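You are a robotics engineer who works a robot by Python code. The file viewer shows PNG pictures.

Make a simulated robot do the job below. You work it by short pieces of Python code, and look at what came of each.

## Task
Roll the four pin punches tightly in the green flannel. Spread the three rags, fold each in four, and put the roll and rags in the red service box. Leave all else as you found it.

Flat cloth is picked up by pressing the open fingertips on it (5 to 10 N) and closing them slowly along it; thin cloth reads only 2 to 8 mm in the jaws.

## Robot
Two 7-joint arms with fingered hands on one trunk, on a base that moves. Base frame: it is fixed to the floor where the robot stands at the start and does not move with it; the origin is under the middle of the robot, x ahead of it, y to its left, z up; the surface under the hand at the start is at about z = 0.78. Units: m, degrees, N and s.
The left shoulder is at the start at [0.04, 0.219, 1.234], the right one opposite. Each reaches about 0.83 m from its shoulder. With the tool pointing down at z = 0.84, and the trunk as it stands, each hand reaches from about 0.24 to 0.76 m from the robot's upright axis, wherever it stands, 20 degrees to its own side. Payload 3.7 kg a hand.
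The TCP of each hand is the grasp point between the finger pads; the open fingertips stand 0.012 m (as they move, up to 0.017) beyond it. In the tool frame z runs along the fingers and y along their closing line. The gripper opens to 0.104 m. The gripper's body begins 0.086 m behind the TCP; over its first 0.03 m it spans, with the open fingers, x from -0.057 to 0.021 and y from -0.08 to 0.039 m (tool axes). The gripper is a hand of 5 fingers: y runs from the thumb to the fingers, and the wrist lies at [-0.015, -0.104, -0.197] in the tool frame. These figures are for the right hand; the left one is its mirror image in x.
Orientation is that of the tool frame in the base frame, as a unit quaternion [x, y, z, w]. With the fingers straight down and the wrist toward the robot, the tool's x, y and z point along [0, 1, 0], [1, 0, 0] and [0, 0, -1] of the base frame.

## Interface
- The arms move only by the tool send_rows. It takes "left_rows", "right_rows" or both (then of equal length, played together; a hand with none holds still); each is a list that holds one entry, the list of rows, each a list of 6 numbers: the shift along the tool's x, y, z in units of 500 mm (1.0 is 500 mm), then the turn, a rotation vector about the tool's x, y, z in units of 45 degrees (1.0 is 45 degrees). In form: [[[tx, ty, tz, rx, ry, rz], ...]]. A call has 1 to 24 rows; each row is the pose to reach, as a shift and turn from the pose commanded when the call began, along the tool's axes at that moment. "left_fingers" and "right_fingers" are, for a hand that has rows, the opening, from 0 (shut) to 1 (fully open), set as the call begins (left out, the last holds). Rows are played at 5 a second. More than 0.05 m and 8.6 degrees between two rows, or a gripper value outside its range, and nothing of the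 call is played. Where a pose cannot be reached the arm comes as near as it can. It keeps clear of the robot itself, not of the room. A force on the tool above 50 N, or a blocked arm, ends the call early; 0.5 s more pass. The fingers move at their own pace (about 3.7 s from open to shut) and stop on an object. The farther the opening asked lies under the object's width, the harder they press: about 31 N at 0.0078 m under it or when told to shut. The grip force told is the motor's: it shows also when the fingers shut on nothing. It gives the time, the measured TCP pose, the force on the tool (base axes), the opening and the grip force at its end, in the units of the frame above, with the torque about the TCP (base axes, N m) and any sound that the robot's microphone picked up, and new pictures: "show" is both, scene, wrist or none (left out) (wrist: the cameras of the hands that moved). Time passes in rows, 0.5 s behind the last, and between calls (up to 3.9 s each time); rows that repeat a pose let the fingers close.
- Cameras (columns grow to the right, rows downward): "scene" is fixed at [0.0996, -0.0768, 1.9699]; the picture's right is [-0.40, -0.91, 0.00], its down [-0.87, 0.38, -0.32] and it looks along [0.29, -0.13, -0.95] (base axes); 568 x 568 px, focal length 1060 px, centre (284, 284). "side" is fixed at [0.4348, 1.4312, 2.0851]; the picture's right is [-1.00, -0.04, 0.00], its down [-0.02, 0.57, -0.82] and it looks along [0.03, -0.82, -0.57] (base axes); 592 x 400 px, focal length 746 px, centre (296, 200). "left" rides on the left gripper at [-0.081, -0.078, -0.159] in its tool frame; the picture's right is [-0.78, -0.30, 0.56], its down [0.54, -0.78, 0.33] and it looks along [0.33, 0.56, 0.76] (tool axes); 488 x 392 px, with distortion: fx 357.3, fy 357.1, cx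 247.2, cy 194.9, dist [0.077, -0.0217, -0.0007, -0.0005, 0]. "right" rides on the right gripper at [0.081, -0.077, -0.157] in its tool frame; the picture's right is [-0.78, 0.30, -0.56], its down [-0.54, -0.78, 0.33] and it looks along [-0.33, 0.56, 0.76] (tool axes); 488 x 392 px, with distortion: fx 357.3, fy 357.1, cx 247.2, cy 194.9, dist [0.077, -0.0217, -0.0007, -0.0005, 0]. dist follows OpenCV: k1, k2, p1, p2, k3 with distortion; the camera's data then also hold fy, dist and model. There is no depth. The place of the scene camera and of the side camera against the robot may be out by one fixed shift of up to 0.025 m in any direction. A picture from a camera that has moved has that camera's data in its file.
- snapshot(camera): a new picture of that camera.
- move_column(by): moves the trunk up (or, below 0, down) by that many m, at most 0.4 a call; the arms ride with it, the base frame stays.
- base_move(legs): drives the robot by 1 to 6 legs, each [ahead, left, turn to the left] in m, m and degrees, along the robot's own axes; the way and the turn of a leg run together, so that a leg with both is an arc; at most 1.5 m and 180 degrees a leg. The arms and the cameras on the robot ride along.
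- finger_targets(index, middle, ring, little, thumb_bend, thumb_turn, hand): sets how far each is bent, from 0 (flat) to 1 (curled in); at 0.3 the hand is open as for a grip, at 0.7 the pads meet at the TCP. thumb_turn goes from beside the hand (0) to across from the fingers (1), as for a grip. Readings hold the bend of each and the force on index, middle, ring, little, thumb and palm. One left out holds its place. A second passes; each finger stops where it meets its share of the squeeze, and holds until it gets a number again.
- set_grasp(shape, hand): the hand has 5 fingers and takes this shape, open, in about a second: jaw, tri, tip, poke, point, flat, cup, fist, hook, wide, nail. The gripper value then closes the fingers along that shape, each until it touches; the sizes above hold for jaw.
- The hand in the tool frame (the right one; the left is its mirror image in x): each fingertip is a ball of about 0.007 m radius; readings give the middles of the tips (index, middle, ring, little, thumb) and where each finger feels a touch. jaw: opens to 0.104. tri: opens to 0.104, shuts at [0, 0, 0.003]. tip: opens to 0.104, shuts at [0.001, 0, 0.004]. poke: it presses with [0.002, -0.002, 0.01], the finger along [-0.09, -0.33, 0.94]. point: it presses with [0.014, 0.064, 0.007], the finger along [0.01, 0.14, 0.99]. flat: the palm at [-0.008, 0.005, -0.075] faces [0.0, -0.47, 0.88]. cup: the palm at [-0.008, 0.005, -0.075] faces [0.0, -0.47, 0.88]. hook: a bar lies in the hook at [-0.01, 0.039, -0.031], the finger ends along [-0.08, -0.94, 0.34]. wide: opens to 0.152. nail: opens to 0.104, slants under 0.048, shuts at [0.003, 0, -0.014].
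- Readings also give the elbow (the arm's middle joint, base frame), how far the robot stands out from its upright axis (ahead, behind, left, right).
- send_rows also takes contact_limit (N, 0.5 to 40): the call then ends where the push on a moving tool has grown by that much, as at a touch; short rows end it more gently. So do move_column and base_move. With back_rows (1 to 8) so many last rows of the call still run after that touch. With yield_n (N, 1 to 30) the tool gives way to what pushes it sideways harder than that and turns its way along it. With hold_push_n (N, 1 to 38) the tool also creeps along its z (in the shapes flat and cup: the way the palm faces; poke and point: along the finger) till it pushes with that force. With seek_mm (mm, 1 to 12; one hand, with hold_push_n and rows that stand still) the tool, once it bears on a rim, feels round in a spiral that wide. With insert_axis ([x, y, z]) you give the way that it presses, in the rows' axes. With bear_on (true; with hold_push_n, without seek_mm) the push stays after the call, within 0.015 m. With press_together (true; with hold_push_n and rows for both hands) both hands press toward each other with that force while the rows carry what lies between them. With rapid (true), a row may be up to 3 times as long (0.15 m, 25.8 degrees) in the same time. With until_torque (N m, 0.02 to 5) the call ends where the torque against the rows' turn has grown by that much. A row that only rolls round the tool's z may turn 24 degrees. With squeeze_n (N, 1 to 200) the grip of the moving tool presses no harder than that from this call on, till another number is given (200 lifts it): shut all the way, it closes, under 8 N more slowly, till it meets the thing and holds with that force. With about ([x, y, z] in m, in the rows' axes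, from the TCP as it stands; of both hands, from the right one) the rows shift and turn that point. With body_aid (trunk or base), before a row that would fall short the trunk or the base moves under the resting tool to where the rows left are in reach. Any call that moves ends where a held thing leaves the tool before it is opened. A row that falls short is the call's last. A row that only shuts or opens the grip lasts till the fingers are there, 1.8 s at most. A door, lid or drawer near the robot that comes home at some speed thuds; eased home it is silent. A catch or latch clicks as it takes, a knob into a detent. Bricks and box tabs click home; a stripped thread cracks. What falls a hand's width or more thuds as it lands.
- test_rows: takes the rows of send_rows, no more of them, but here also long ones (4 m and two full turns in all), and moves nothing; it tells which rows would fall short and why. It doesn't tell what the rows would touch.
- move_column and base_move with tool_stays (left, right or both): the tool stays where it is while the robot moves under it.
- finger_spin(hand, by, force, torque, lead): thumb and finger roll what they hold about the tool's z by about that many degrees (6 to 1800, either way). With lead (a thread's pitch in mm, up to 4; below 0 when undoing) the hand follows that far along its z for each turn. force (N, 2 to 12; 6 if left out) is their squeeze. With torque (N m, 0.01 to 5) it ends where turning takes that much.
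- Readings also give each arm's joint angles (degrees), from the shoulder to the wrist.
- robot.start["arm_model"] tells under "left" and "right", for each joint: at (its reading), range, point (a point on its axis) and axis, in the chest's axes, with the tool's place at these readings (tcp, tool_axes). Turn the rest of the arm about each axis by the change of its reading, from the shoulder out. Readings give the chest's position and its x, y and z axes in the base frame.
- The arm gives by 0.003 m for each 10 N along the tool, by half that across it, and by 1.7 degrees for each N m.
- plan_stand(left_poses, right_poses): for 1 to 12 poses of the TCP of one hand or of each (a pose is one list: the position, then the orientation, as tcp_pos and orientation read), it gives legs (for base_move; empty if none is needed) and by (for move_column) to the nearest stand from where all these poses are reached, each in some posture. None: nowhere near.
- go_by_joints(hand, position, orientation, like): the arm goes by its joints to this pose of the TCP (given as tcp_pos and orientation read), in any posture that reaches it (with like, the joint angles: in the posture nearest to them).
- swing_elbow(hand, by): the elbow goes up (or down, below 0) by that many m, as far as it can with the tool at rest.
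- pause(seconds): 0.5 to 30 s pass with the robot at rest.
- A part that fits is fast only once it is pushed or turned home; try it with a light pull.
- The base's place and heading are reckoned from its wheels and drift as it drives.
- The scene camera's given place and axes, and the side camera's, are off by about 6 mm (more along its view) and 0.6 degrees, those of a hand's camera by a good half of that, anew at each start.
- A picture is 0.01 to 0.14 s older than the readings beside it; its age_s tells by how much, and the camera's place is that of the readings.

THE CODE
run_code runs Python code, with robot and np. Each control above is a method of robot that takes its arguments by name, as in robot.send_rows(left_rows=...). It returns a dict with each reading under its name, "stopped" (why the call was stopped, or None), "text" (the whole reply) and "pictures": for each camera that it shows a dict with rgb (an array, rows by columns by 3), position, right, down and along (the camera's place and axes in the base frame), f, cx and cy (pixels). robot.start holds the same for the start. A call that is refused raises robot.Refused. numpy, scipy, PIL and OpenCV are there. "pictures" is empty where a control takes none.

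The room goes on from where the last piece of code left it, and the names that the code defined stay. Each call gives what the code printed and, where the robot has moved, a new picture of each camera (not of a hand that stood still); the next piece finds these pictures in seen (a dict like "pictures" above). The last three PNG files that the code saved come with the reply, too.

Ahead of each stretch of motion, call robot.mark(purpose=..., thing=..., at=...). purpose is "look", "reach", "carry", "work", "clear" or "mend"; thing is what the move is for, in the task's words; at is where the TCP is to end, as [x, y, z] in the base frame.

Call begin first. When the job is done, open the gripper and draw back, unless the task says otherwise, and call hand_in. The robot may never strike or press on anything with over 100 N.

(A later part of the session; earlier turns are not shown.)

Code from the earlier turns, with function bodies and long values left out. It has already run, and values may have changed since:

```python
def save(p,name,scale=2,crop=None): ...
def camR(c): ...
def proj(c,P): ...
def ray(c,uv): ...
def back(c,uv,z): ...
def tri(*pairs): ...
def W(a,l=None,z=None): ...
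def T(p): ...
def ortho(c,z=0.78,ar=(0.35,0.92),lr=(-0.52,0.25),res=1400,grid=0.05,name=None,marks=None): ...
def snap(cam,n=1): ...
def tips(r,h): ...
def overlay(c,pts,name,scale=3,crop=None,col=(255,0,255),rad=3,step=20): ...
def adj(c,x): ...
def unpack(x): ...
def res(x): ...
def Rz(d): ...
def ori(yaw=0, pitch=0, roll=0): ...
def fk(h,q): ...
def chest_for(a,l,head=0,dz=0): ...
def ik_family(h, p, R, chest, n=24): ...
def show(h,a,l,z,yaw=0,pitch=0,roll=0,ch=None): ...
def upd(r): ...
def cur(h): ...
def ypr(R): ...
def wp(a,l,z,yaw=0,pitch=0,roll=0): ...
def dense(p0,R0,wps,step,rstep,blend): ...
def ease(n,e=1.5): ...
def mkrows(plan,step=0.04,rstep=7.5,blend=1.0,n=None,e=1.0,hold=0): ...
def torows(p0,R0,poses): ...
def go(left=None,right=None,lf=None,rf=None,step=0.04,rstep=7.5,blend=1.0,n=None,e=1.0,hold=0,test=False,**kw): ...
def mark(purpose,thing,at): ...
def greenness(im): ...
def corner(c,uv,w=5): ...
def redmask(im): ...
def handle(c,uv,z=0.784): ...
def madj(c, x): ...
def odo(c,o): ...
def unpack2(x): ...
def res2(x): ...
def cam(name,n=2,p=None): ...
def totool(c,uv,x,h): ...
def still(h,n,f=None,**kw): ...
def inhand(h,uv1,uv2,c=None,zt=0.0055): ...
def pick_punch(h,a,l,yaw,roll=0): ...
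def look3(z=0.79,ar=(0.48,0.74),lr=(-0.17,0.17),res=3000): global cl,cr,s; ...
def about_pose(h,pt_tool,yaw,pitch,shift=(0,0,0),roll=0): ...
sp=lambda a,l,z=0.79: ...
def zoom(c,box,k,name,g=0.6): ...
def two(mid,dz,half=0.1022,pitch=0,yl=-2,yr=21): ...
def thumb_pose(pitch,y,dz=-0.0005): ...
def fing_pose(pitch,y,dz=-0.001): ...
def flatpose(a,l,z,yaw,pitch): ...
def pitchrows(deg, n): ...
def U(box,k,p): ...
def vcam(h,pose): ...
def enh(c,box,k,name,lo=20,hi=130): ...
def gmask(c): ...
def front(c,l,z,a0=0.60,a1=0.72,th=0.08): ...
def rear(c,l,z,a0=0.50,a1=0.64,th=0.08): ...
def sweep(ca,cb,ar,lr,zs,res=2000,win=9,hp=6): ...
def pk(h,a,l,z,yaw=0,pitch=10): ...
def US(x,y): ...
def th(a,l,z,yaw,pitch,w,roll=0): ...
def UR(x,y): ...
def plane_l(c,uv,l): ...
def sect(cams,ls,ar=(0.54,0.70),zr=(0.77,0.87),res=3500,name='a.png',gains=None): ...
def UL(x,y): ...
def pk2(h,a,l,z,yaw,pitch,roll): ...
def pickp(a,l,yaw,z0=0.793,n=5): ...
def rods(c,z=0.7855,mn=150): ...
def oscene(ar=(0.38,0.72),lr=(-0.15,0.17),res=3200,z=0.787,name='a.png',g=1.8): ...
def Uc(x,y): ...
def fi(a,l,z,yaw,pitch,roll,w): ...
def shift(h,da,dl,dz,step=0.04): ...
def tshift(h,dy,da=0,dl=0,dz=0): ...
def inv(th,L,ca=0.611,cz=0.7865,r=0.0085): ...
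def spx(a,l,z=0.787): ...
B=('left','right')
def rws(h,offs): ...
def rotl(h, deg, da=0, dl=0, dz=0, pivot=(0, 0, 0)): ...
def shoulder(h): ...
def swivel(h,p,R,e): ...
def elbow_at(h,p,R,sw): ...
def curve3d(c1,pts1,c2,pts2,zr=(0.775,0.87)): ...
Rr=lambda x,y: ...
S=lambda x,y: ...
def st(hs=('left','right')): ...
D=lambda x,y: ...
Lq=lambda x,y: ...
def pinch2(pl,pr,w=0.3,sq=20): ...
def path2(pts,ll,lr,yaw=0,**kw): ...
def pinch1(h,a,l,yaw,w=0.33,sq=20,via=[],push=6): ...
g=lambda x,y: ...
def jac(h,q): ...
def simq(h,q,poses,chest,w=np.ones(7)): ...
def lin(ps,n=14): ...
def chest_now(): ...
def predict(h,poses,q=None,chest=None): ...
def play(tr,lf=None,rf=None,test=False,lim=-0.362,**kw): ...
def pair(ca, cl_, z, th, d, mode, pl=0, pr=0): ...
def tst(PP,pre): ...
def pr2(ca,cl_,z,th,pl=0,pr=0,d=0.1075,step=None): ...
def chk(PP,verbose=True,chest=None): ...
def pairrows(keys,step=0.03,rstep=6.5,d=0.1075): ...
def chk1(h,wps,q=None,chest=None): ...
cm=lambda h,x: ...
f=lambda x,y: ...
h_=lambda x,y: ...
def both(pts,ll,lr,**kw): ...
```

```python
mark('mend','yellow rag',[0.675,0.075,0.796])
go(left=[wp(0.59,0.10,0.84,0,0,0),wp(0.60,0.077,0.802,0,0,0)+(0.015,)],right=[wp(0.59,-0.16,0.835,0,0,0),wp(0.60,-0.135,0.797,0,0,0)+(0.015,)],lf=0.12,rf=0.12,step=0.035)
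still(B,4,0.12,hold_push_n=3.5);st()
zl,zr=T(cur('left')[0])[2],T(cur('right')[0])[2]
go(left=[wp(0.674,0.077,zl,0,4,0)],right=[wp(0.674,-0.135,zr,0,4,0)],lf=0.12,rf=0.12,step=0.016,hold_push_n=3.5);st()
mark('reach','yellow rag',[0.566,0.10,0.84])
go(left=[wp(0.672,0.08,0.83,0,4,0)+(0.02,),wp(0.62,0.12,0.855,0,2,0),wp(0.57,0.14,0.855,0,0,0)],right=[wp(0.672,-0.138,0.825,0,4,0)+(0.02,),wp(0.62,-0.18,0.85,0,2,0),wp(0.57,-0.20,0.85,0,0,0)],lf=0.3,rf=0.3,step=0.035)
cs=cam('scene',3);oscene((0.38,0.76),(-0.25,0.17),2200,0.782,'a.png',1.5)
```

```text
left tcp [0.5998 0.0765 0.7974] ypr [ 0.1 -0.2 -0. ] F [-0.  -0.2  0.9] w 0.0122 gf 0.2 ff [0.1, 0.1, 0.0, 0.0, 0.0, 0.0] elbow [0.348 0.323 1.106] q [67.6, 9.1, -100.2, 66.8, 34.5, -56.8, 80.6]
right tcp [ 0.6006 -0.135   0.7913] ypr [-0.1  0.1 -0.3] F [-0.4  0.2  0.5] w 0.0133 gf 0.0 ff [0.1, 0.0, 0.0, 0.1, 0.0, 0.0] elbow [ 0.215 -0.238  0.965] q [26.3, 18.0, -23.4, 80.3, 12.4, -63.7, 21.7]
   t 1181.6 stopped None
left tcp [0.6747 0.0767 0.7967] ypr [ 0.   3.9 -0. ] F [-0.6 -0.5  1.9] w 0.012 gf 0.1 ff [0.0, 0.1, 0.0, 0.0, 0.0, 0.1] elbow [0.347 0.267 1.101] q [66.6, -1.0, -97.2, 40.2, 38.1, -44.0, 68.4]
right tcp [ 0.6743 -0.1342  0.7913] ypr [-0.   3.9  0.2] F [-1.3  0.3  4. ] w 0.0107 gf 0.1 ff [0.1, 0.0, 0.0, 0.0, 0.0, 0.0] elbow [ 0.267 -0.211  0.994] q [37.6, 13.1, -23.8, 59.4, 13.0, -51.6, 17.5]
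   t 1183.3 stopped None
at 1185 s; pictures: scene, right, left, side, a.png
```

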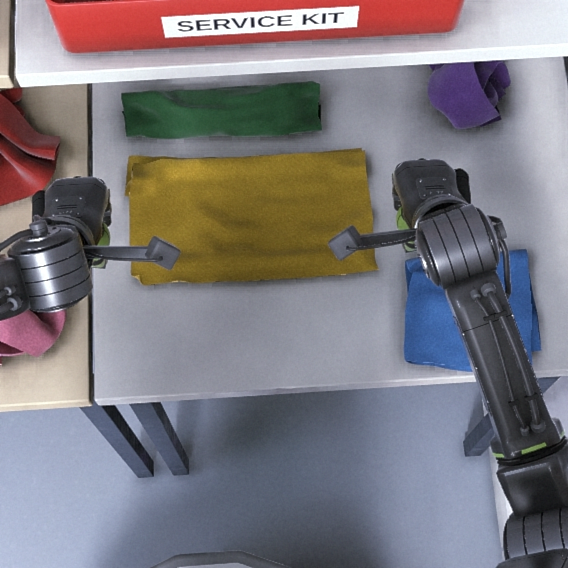

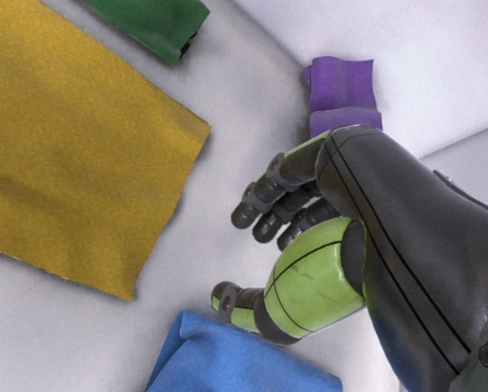

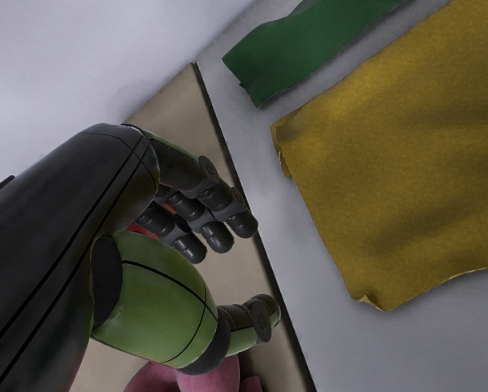

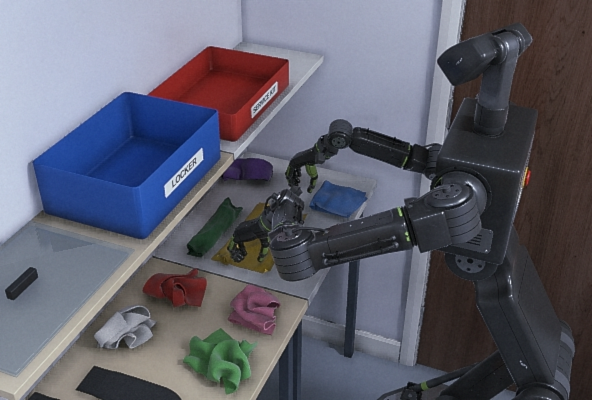

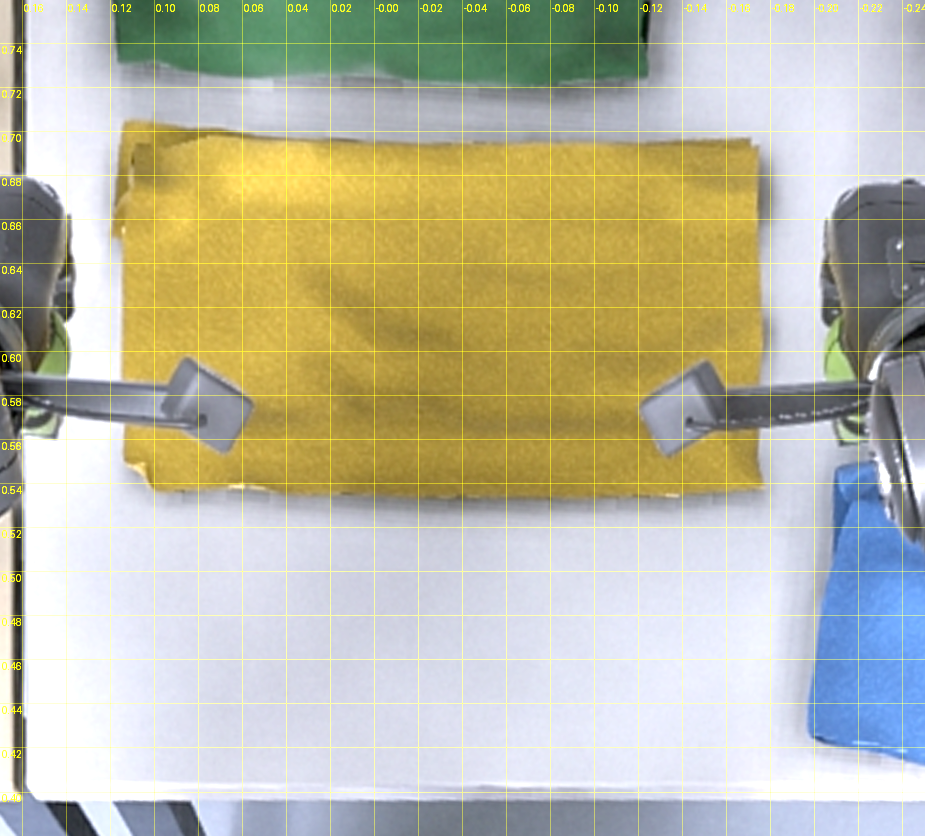

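```python
mark('mend','yellow rag',[0.563,0.094,0.794])
pinch2((0.563,0.094,0),(0.562,-0.157,0),w=0.3,sq=20);st()
mark('work','yellow rag',[0.62,0.094,0.98])
both([(0.575,0.82,4),(0.62,0.86,14),(0.66,0.91,24),(0.645,0.96,30),(0.62,0.98,32)],0.094,-0.156,step=0.022);st()
cs=cam('scene',2);cd=cam('side',2);enh(cd,(190,140,340,290),6,'a.png',0,140)
```

```text
left tcp [0.5626 0.0932 0.7931] ypr [-0.3 -0.  -0.3] F [-0.6 -0.7  5.8] w 0.0312 gf 0.2 ff [0.1, 0.0, 0.1, 0.0, 0.0, 0.1] elbow [0.337 0.357 1.095] q [65.1, 15.3, -99.2, 78.4, 29.0, -61.1, 84.5]
right tcp [ 0.5621 -0.1567  0.7888] ypr [ 0.2 -0.1 -0.1] F [-1.3  0.3  6.2] w 0.032 gf 0.2 ff [0.0, 0.1, 0.1, 0.0, 0.1, 0.1] elbow [ 0.179 -0.262  0.955] q [19.3, 22.2, -20.8, 89.1, 14.2, -64.9, 21.5]
   t 1188.4 stopped None
left tcp [0.5624 0.0938 0.7938] ypr [-0.3 -0.1 -0.1] F [ 0.5 -0.5  4.9] w 0.0 gf 19.8 ff [0.1, 0.0, 0.0, 0.1, 0.0, 0.0] elbow [0.337 0.357 1.095] q [65.1, 15.4, -99.1, 78.5, 29.0, -61.3, 84.4]
right tcp [ 0.5629 -0.1562  0.7893] ypr [ 0.1  0.1 -0.1] F [-1.7  0.3  7.6] w 0.0 gf 20.7 ff [0.0, 0.1, 0.1, 0.0, 0.0, 0.1] elbow [ 0.18  -0.261  0.955] q [19.3, 22.2, -20.8, 89.2, 14.1, -64.9, 21.5]
   t 1192.2 stopped None
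left tcp [0.6212 0.0939 0.9813] ypr [ 0.1 31.7 -0.2] F [ 0.2  0.1 -0.3] w 0.0 gf 19.8 ff [0.0, 0.0, 0.0, 0.0, 0.0, 0.0] elbow [0.348 0.388 1.15 ] q [75.3, 21.1, -96.6, 98.0, 4.0, -75.6, 95.1]
right tcp [ 0.62   -0.1562  0.9763] ypr [ 0.1 32.1 -0. ] F [-0.1  0.1  0.5] w 0.0 gf 20.2 ff [0.1, 0.0, 0.0, 0.1, 0.0, 0.0] elbow [ 0.179 -0.269  0.959] q [19.4, 23.3, -14.4, 108.9, 3.3, -55.7, 25.2]
   t 1195.2 stopped None
at 1195 s; pictures: scene, right, left, side, a.png
```

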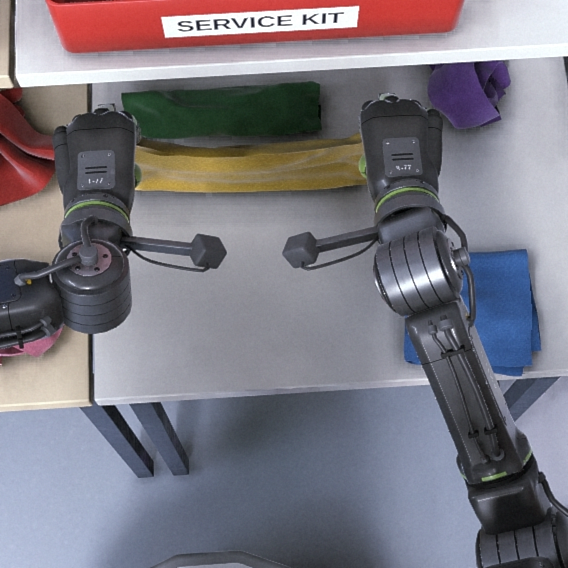

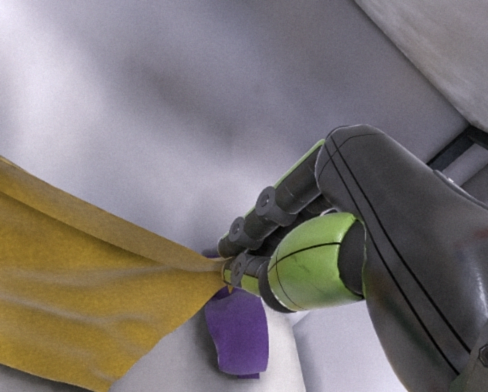

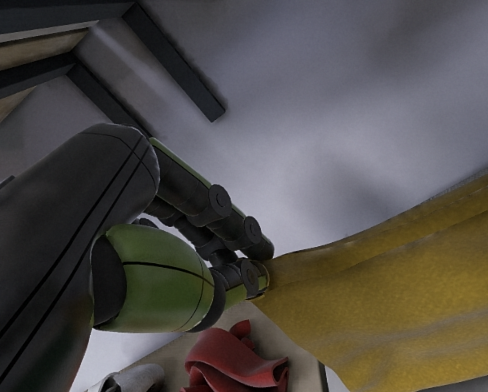

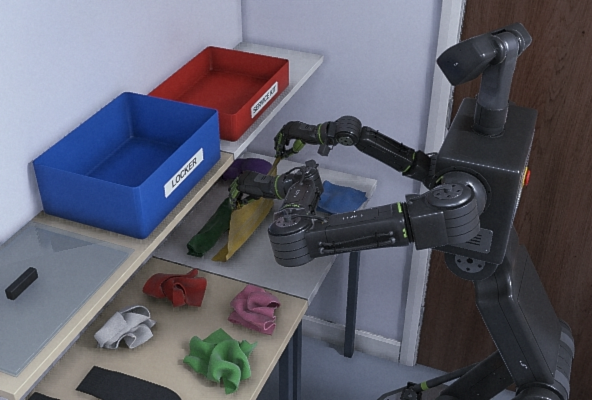

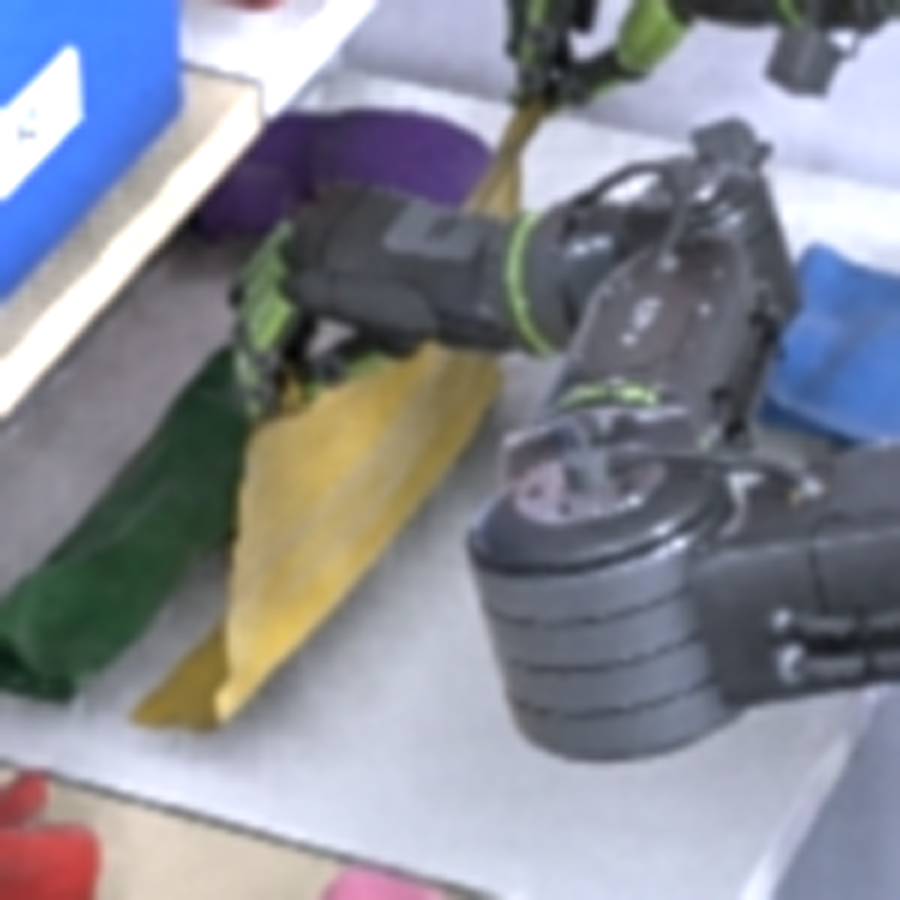

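```python
mark('work','yellow rag',[0.448,0.094,0.802])
both([(0.582,0.962,32),(0.515,0.89,24),(0.465,0.828,12),(0.447,0.798,2)],0.094,-0.156,step=0.022);st()
cs=cam('scene',2);oscene((0.38,0.76),(-0.25,0.17),2200,0.782,'a.png',1.5)
```

```text
left tcp [0.4456 0.0947 0.8021] ypr [0.  2.1 0.1] F [ 0.  -0.1  0.9] w 0.0 gf 20.2 ff [0.0, 0.0, 0.0, 0.0, 0.0, 0.1] elbow [0.313 0.393 1.073] q [59.6, 22.0, -101.7, 105.3, 15.9, -79.7, 97.8]
right tcp [ 0.4458 -0.1557  0.7992] ypr [-0.2  1.7 -0.2] F [ 0.  -0.1  1.1] w 0.0 gf 20.2 ff [0.1, 0.0, 0.0, 0.0, 0.1, 0.1] elbow [ 0.07  -0.287  0.943] q [-2.6, 26.8, -15.8, 115.6, 8.3, -68.8, 27.3]
   t 1198.3 stopped None
at 1198 s; pictures: scene, right, left, side, a.png
```

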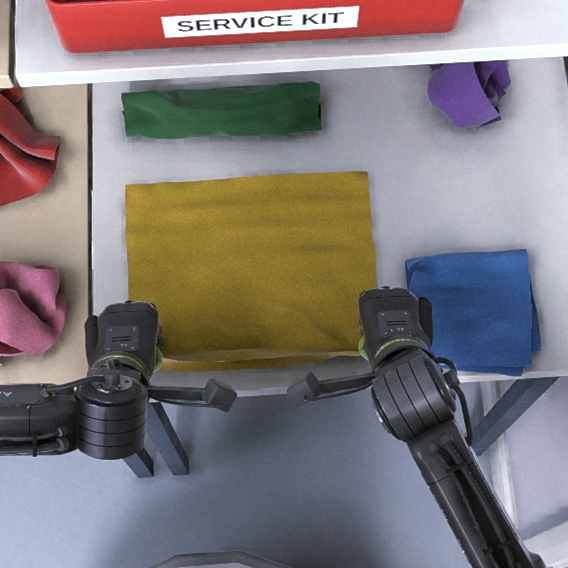

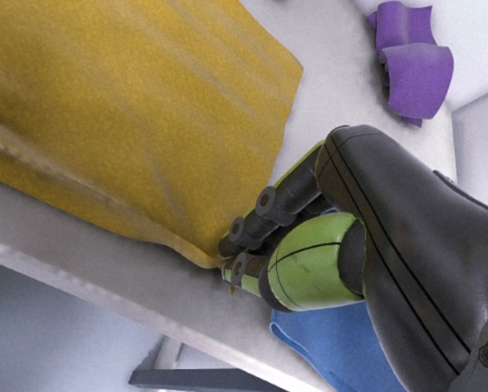

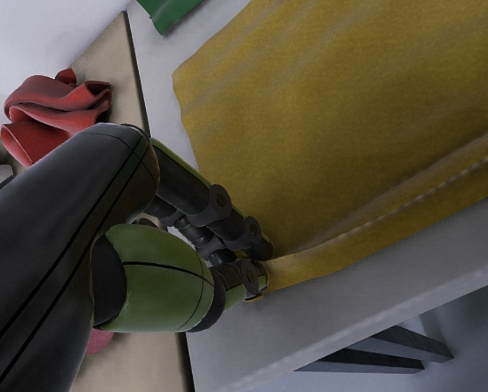

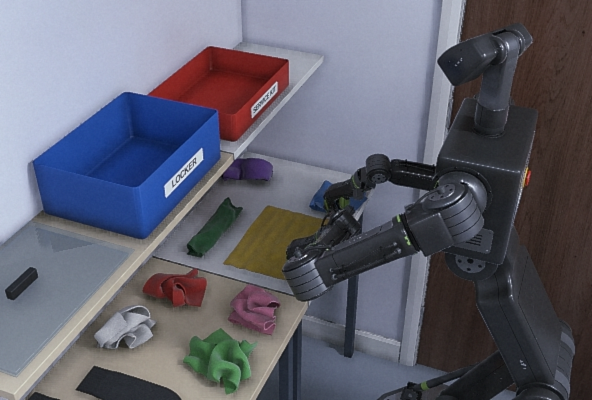

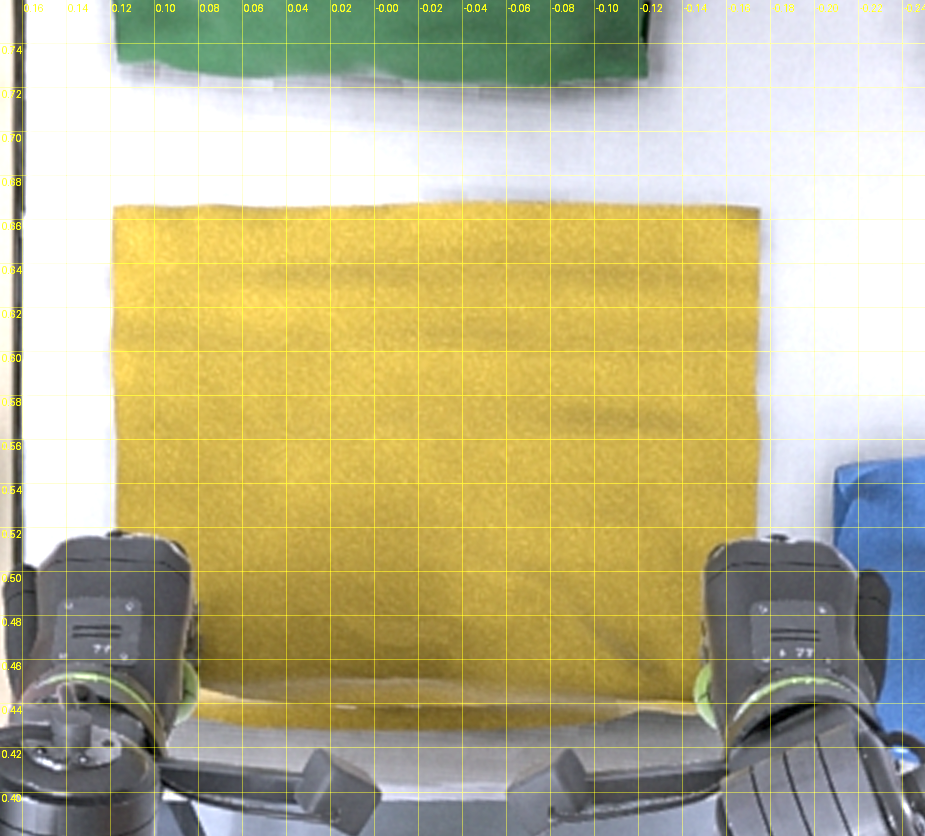

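```python
mark('clear','yellow rag',[0.52,0.15,0.865])
both([(0.446,0.7915,0)],0.094,-0.156,step=0.008)
both([(0.430,0.7915,0)],0.094,-0.156,lf=0.34,rf=0.34,n=6);st()
go(left=[wp(0.428,0.097,0.83,0,2,0)+(0.018,),wp(0.47,0.13,0.862,0,2,0),wp(0.52,0.155,0.865,0,2,0)],right=[wp(0.428,-0.159,0.825,0,2,0)+(0.018,),wp(0.47,-0.19,0.857,0,2,0),wp(0.52,-0.215,0.86,0,2,0)],lf=0.3,rf=0.3,step=0.035);st()
cs=cam('scene',3);oscene((0.36,0.74),(-0.25,0.17),2200,0.782,'a.png',1.5)
```

```text
left tcp [0.4301 0.0943 0.7955] ypr [-0.1 -0.1  0.1] F [-0.  -0.4  0.6] w 0.0346 gf 0.0 ff [0.0, 0.0, 0.0, 0.1, 0.0, 0.1] elbow [0.31  0.394 1.068] q [58.3, 22.2, -101.4, 106.3, 16.8, -80.3, 97.6]
right tcp [ 0.4294 -0.156   0.7914] ypr [-0.2  0.1  0.1] F [-0.4  0.2  0.4] w 0.0354 gf 0.1 ff [0.1, 0.0, 0.1, 0.0, 0.1, 0.0] elbow [ 0.059 -0.29   0.944] q [-4.8, 27.3, -15.5, 116.7, 8.7, -69.2, 27.5]
   t 1200.8 stopped None
left tcp [0.5195 0.1549 0.8661] ypr [-0.1  1.8  0.4] F [-0.1 -0.4  0.3] w 0.0317 gf 0.0 ff [0.0, 0.0, 0.0, 0.1, 0.0, 0.0] elbow [0.317 0.441 1.128] q [69.4, 31.5, -96.4, 104.5, 28.4, -72.0, 85.9]
right tcp [ 0.5207 -0.2145  0.8602] ypr [-0.1  1.9 -0.3] F [-0.5  0.4  0.8] w 0.033 gf 0.1 ff [0.1, 0.0, 0.0, 0.1, 0.0, 0.0] elbow [ 0.141 -0.314  0.968] q [12.1, 32.0, -11.0, 107.4, 22.3, -73.8, 19.7]
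   t 1202.7 stopped None
at 1203 s; pictures: scene, right, left, side, a.png
```

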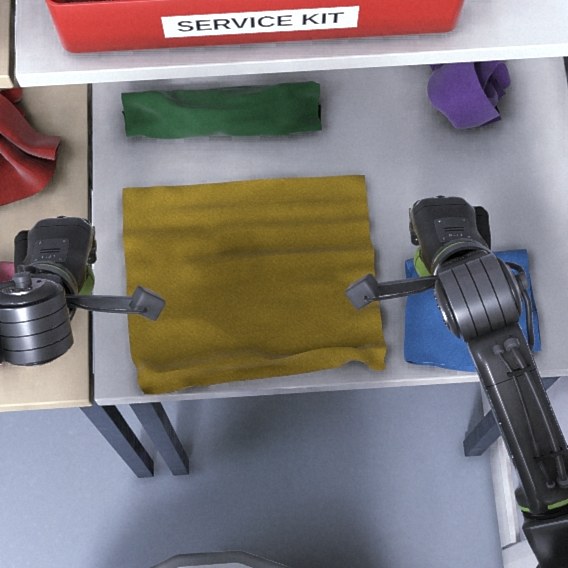

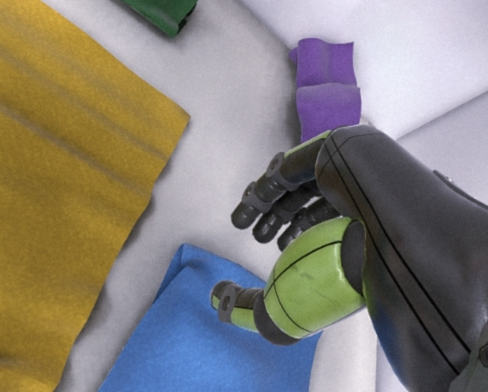

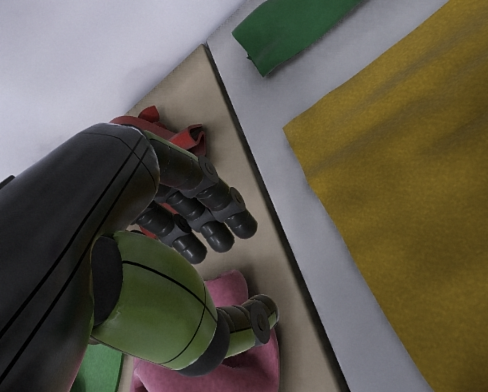

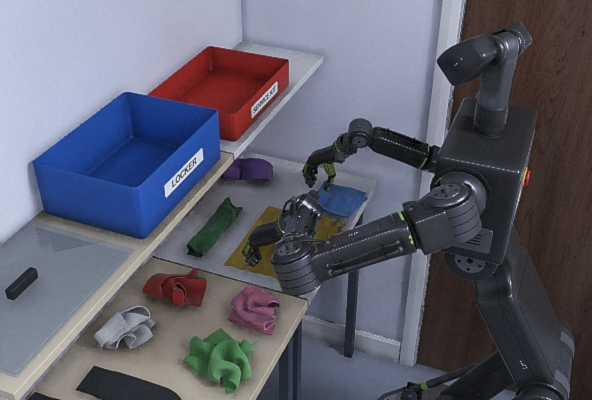

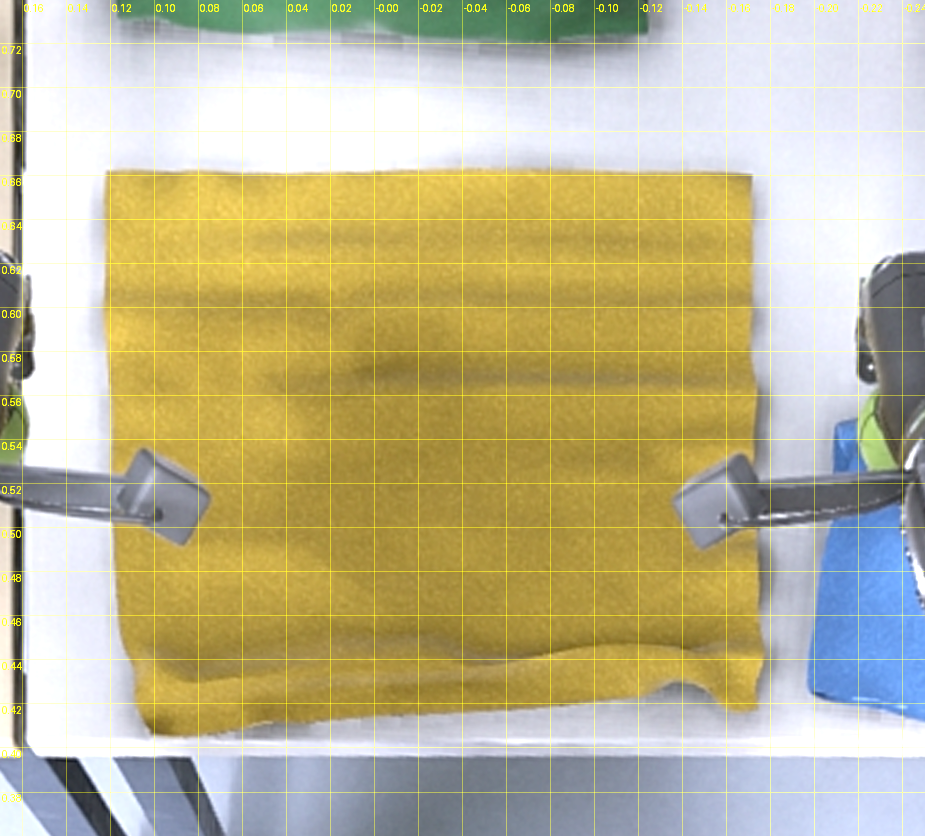

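```python
mark('reach','yellow rag',[0.534,0.103,0.794])
pinch2((0.533,0.103,0),(0.536,-0.156,0));st()
mark('work','yellow rag',[0.548,0.10,0.803])
ll,lr=0.102,-0.156
both([(0.535,0.855,0),(0.525,0.945,16)],ll,lr,step=0.022);st()
cs=cam('scene',1);enh(cs,(80,150,440,440),2.5,'a.png',0,200)
```

```text
left tcp [0.5338 0.1032 0.793 ] ypr [ 0.1  0.3 -0.2] F [-0.6  0.3  7.1] w 0.0325 gf 0.0 ff [0.1, 0.0, 0.0, 0.0, 0.1, 0.1] elbow [0.326 0.378 1.086] q [62.7, 19.2, -98.0, 86.6, 24.7, -65.5, 87.2]
right tcp [ 0.5366 -0.1554  0.7885] ypr [-0.2  0.4  0.2] F [0.1 0.4 3.8] w 0.0281 gf 5.3 ff [0.0, 0.0, 0.1, 0.0, 0.0, 0.1] elbow [ 0.154 -0.264  0.947] q [14.1, 22.5, -18.8, 95.3, 12.5, -66.0, 22.3]
   t 1205.8 stopped None
left tcp [0.5337 0.1026 0.7941] ypr [-0.1  0.3 -0.4] F [-0.4  0.5  6. ] w 0.0 gf 19.9 ff [0.0, 0.0, 0.0, 0.1, 0.0, 0.0] elbow [0.326 0.378 1.086] q [62.7, 19.2, -97.8, 86.6, 24.8, -65.6, 87.1]
right tcp [ 0.5366 -0.1558  0.7889] ypr [-0.2  0.4  0.3] F [-1.6 -0.3  7.1] w 0.006 gf 20.2 ff [0.1, 0.1, 0.0, 0.0, 0.0, 0.0] elbow [ 0.154 -0.264  0.947] q [14.1, 22.5, -18.7, 95.3, 12.8, -66.2, 22.2]
   t 1209.6 stopped None
left tcp [0.5245 0.1021 0.9472] ypr [ 0.  16.  -0.1] F [-0.  -0.2  0. ] w 0.0 gf 20.4 ff [0.1, 0.0, 0.0, 0.1, 0.1, 0.0] elbow [0.339 0.408 1.143] q [73.3, 25.0, -95.1, 112.2, 18.0, -85.1, 93.1]
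right tcp [ 0.5254 -0.156   0.943 ] ypr [ 0.2 15.9  0. ] F [-0.1  0.3  0.1] w 0.0052 gf 19.9 ff [0.0, 0.0, 0.0, 0.0, 0.0, 0.0] elbow [ 0.145 -0.29   0.956] q [12.7, 27.1, -13.1, 122.1, 11.1, -76.5, 25.6]
   t 1211.9 stopped None
at 1212 s; pictures: scene, right, left, side, a.png
```

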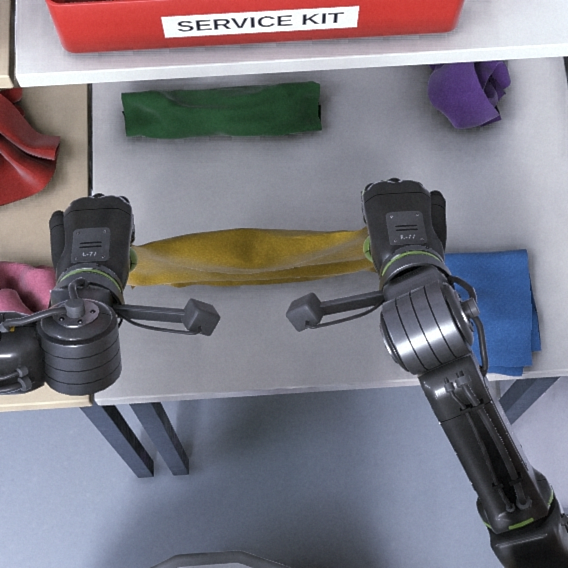

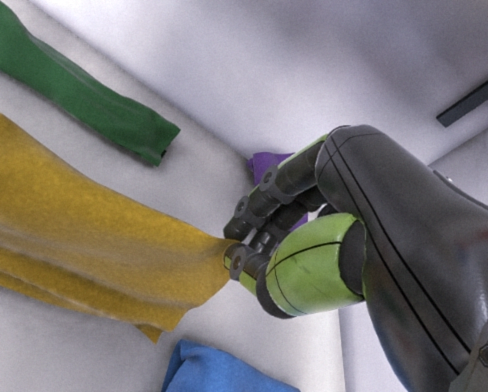

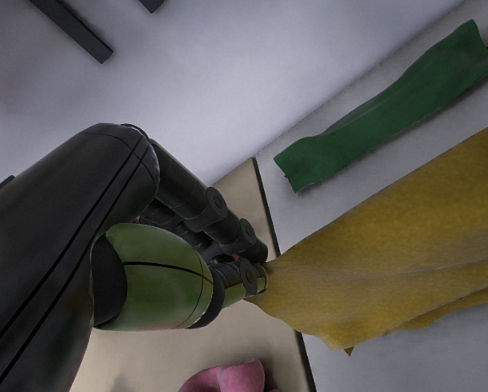

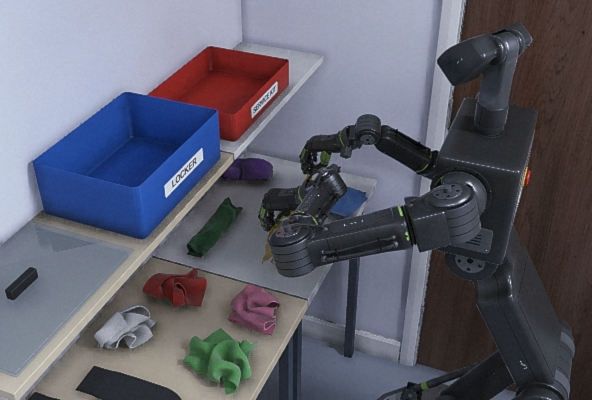

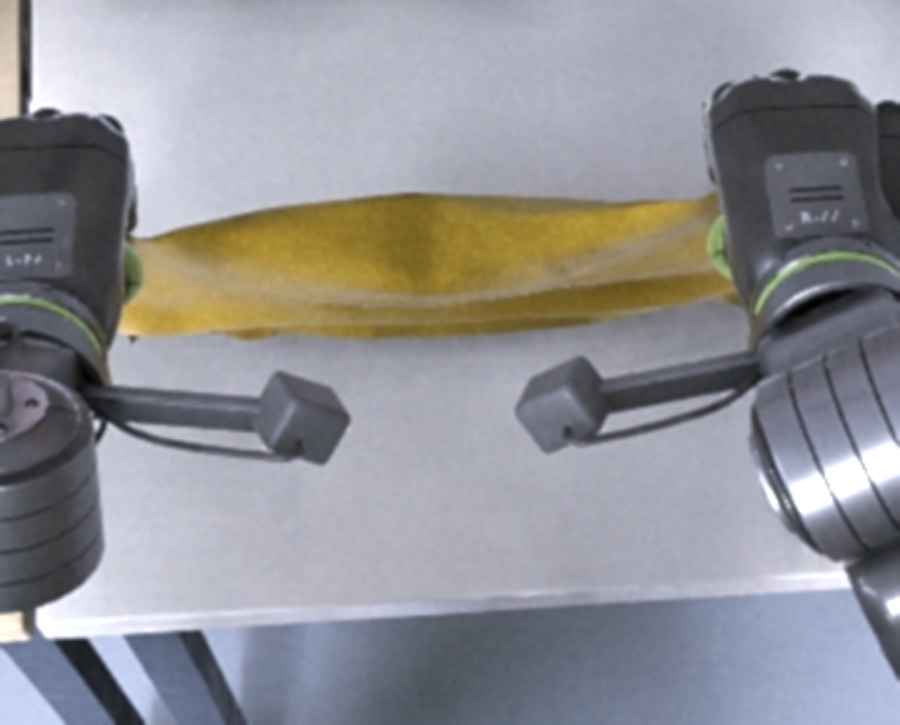

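```python
ll,lr=0.106,-0.156
path2([(0.43,0.94,38),(0.374,0.915,48),(0.364,0.86,38),(0.368,0.815,26)],ll,lr,step=0.035);st()
path2([(0.42,0.803,22),(0.50,0.80,8),(0.548,0.798,-8)],ll,lr,step=0.022);st()
cs=cam('scene',2)
oscene((0.36,0.70),(-0.25,0.17),2300,0.782,'b.png',1.5)
```

```text
left tcp [0.3684 0.1056 0.8195] ypr [ 0.3 26.   0.1] F [0.4 0.1 0.1] w 0.0 gf 20.3 ff [0.1, 0.0, 0.0, 0.0, 0.0, 0.0] elbow [0.223 0.409 0.987] q [35.5, 25.4, -101.3, 117.7, -32.1, -96.8, 97.3]
right tcp [ 0.3678 -0.1569  0.8147] ypr [ 0.2 26.  -0.1] F [-0.4  0.3  0.3] w 0.0052 gf 20.3 ff [0.0, 0.1, 0.0, 0.0, 0.0, 0.1] elbow [-0.092 -0.258  0.973] q [-35.1, 20.0, -6.9, 126.9, -20.1, -30.9, 36.4]
   t 1215.8 stopped None
left tcp [0.5489 0.1059 0.8035] ypr [-0.1 -8.   0.2] F [-0.4 -0.6  0.7] w 0.0 gf 19.7 ff [0.0, 0.0, 0.0, 0.0, 0.0, 0.0] elbow [0.318 0.366 1.065] q [57.4, 17.1, -82.1, 79.3, 32.6, -69.6, 67.9]
right tcp [ 0.548  -0.1553  0.7976] ypr [ 0.1 -8.2  0. ] F [-0.1  0.1  0.5] w 0.0039 gf 20.2 ff [0.0, 0.0, 0.0, 0.1, 0.1, 0.0] elbow [ 0.195 -0.261  0.962] q [22.7, 21.9, -20.8, 88.9, 18.3, -75.6, 20.0]
   t 1218.6 stopped None
at 1219 s; pictures: scene, right, left, side, b.png
```

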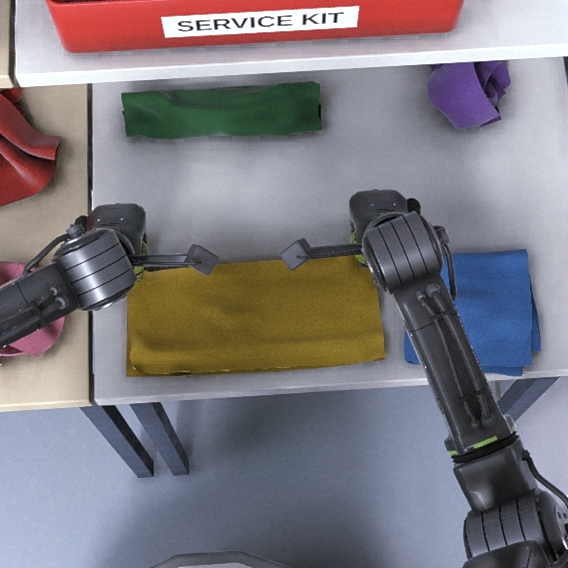

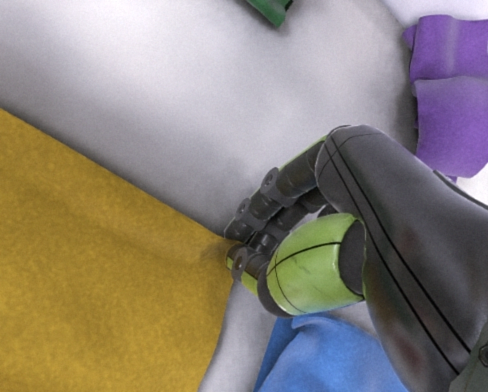

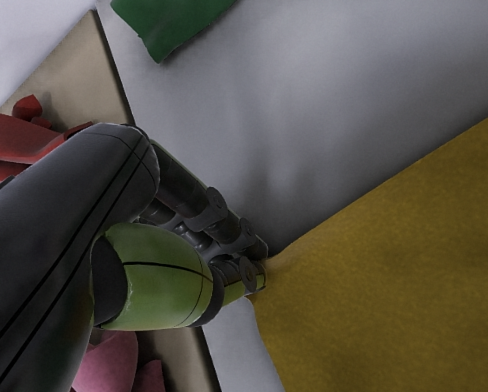

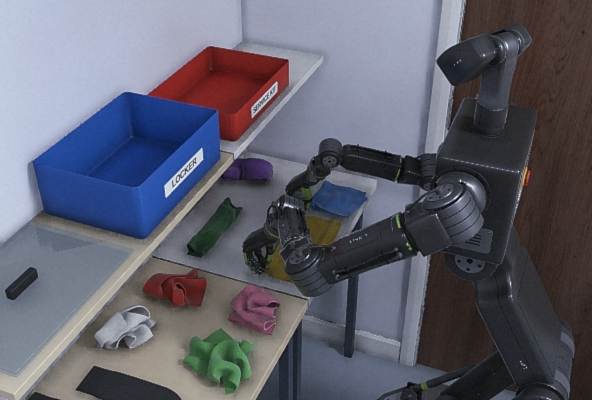

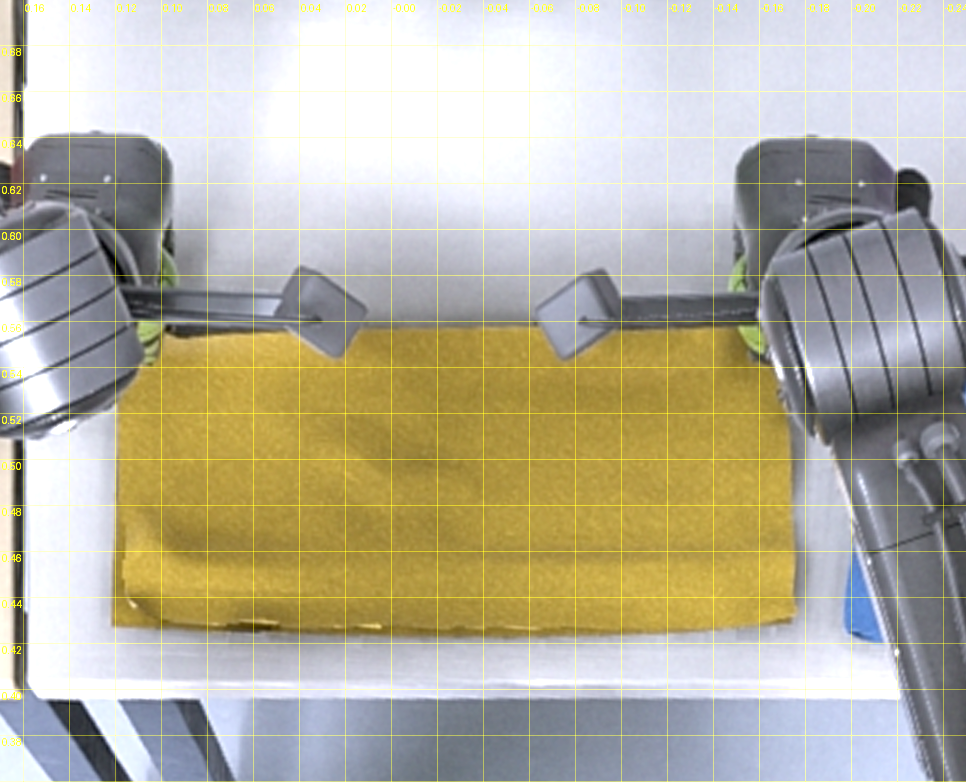

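```python
mark('clear','yellow rag',[0.555,0.07,0.865])
still(B,3,0.25)
go(left=[wp(0.551,0.112,0.825,0,-6,0)+(0.015,),wp(0.555,0.10,0.86,-20,0,0),wp(0.555,0.06,0.865,-58,0,0)],
   right=[wp(0.551,-0.162,0.82,0,-6,0)+(0.015,),wp(0.52,-0.15,0.855,20,0,0),wp(0.465,-0.115,0.86,58,0,0)],lf=0.6,rf=0.6,step=0.035)
st()
cs=cam('scene',3);cl=cam('left',2);cr=cam('right',2)
oscene((0.36,0.70),(-0.25,0.17),2300,0.782,'b.png',1.5)
```

```text
left tcp [0.5542 0.0605 0.865 ] ypr [-58.    0.1  -0.2] F [ 0.  -0.3  0.7] w 0.0606 gf 0.2 ff [0.0, 0.0, 0.0, 0.0, 0.0, 0.0] elbow [0.336 0.39  1.114] q [67.4, 21.4, -86.0, 78.2, 71.4, -44.3, -1.8]
right tcp [ 0.4647 -0.1149  0.859 ] ypr [57.9 -0.2 -0.2] F [-0.3  0.2  0.6] w 0.0627 gf 0.1 ff [0.0, 0.0, 0.0, 0.1, 0.0, 0.1] elbow [ 0.164 -0.342  0.997] q [19.0, 38.9, -23.7, 105.9, 61.2, -72.1, -28.4]
   t 1224.5 stopped None
at 1225 s; pictures: scene, right, left, side, b.png
```

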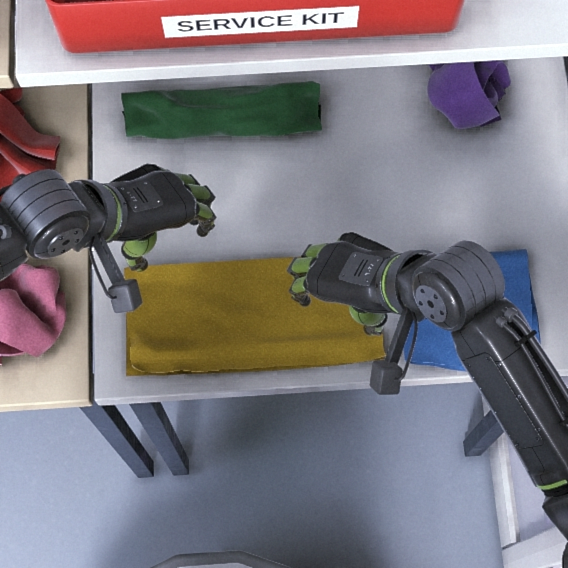

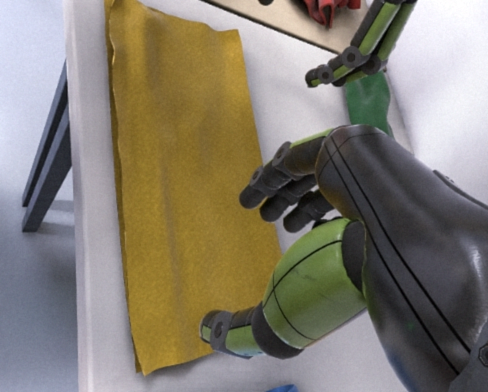

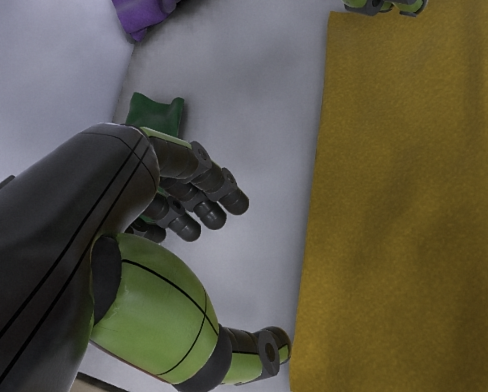

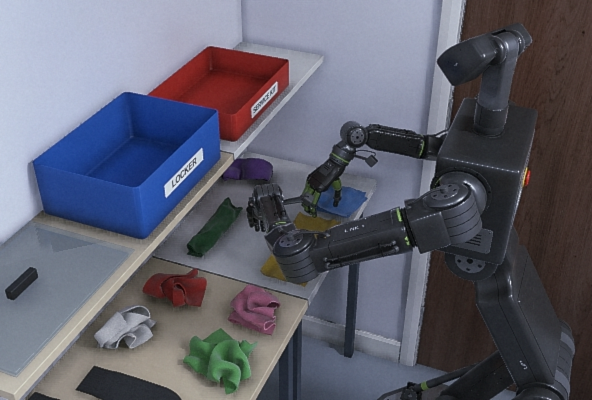

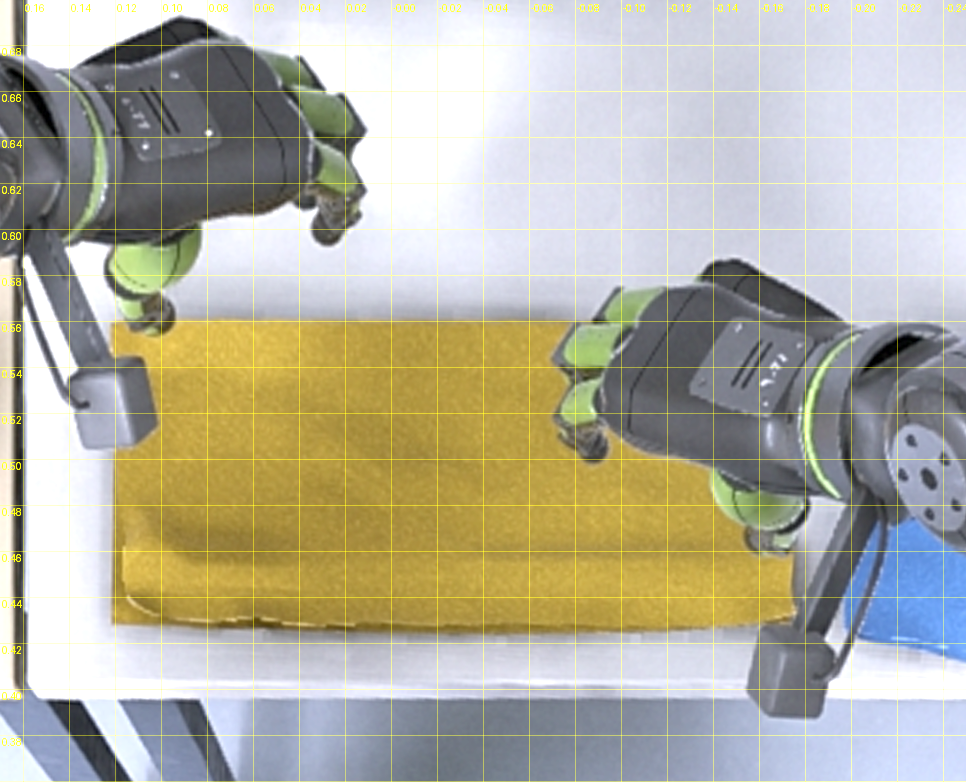

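```python
L=[wp(0.548,-0.005,0.85,-84,0,0),wp(0.545,-0.027,0.828,-90,0,0),wp(0.545,-0.027,0.799,-90,0,0)+(0.012,)]
R=[wp(0.442,-0.05,0.845,86,0,0),wp(0.441,-0.0225,0.823,90,0,0),wp(0.441,-0.0225,0.794,90,0,0)+(0.012,)]
tr=mkrows({'left':L,'right':R},0.03)
r=robot.test_rows(left_rows=[torows(*cur('left'),tr['left'])],right_rows=[torows(*cur('right'),tr['right'])]);print(r['text'][:200])
assert r['text'].startswith('every row')
mark('reach','yellow rag',[0.441,-0.0225,0.79])
play(tr,0.62,0.62)
still(B,5,0.62,hold_push_n=6);st()
still(B,14,0.0,hold_push_n=6,squeeze_n=24);st()
cs=cam('scene',2);cl=cam('left',2);cr=cam('right',2)
enh(cr,(80,120,340,392),3.5,'a.png',0,250)
oscene((0.36,0.70),(-0.25,0.17),2300,0.782,'b.png',1.5)
```

```text
every row is in reach
left fingertips at the last pose, as now bent (base frame): [[0.484, -0.248, 0.795], [0.5, -0.254, 0.795], [0.515, -0.26, 0.799], [0.528, -0.268, 0.812], [0.516, -0.178, 0.796]]

left tcp [ 0.546  -0.0276  0.7942] ypr [-90.    0.2   0. ] F [-0.2  0.8  7.3] w 0.0632 gf 0.0 ff [0.1, 0.0, 0.1, 0.0, 0.0, 0.1] elbow [0.334 0.245 1.08 ] q [60.9, -4.9, -77.6, 35.3, 95.8, -53.9, -65.5]
right tcp [ 0.4415 -0.0227  0.7902] ypr [89.8  0.2  0. ] F [-0.  -0.8  5.1] w 0.0637 gf 0.0 ff [0.0, 0.0, 0.1, 0.0, 0.1, 0.0] elbow [ 0.206 -0.282  0.978] q [26.3, 27.3, -38.4, 89.8, 68.0, -74.3, -58.5]
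   t 1228.8 stopped None
left tcp [ 0.5461 -0.0269  0.7938] ypr [-90.   -0.1  -0.1] F [-1.4  0.   6.2] w 0.0 gf 23.9 ff [0.0, 0.1, 0.0, 0.0, 0.0, 0.1] elbow [0.334 0.245 1.08 ] q [60.9, -5.1, -77.5, 34.9, 95.6, -54.1, -65.5]
right tcp [ 0.4422 -0.0226  0.7902] ypr [89.8  0.1 -0.1] F [1.1 0.3 5.8] w 0.0 gf 23.7 ff [0.0, 0.0, 0.0, 0.0, 0.0, 0.0] elbow [ 0.206 -0.282  0.978] q [26.4, 27.3, -38.5, 89.9, 67.8, -74.3, -58.4]
   t 1235.3 stopped None
at 1235 s; pictures: scene, right, left, side, a.png, b.png
```

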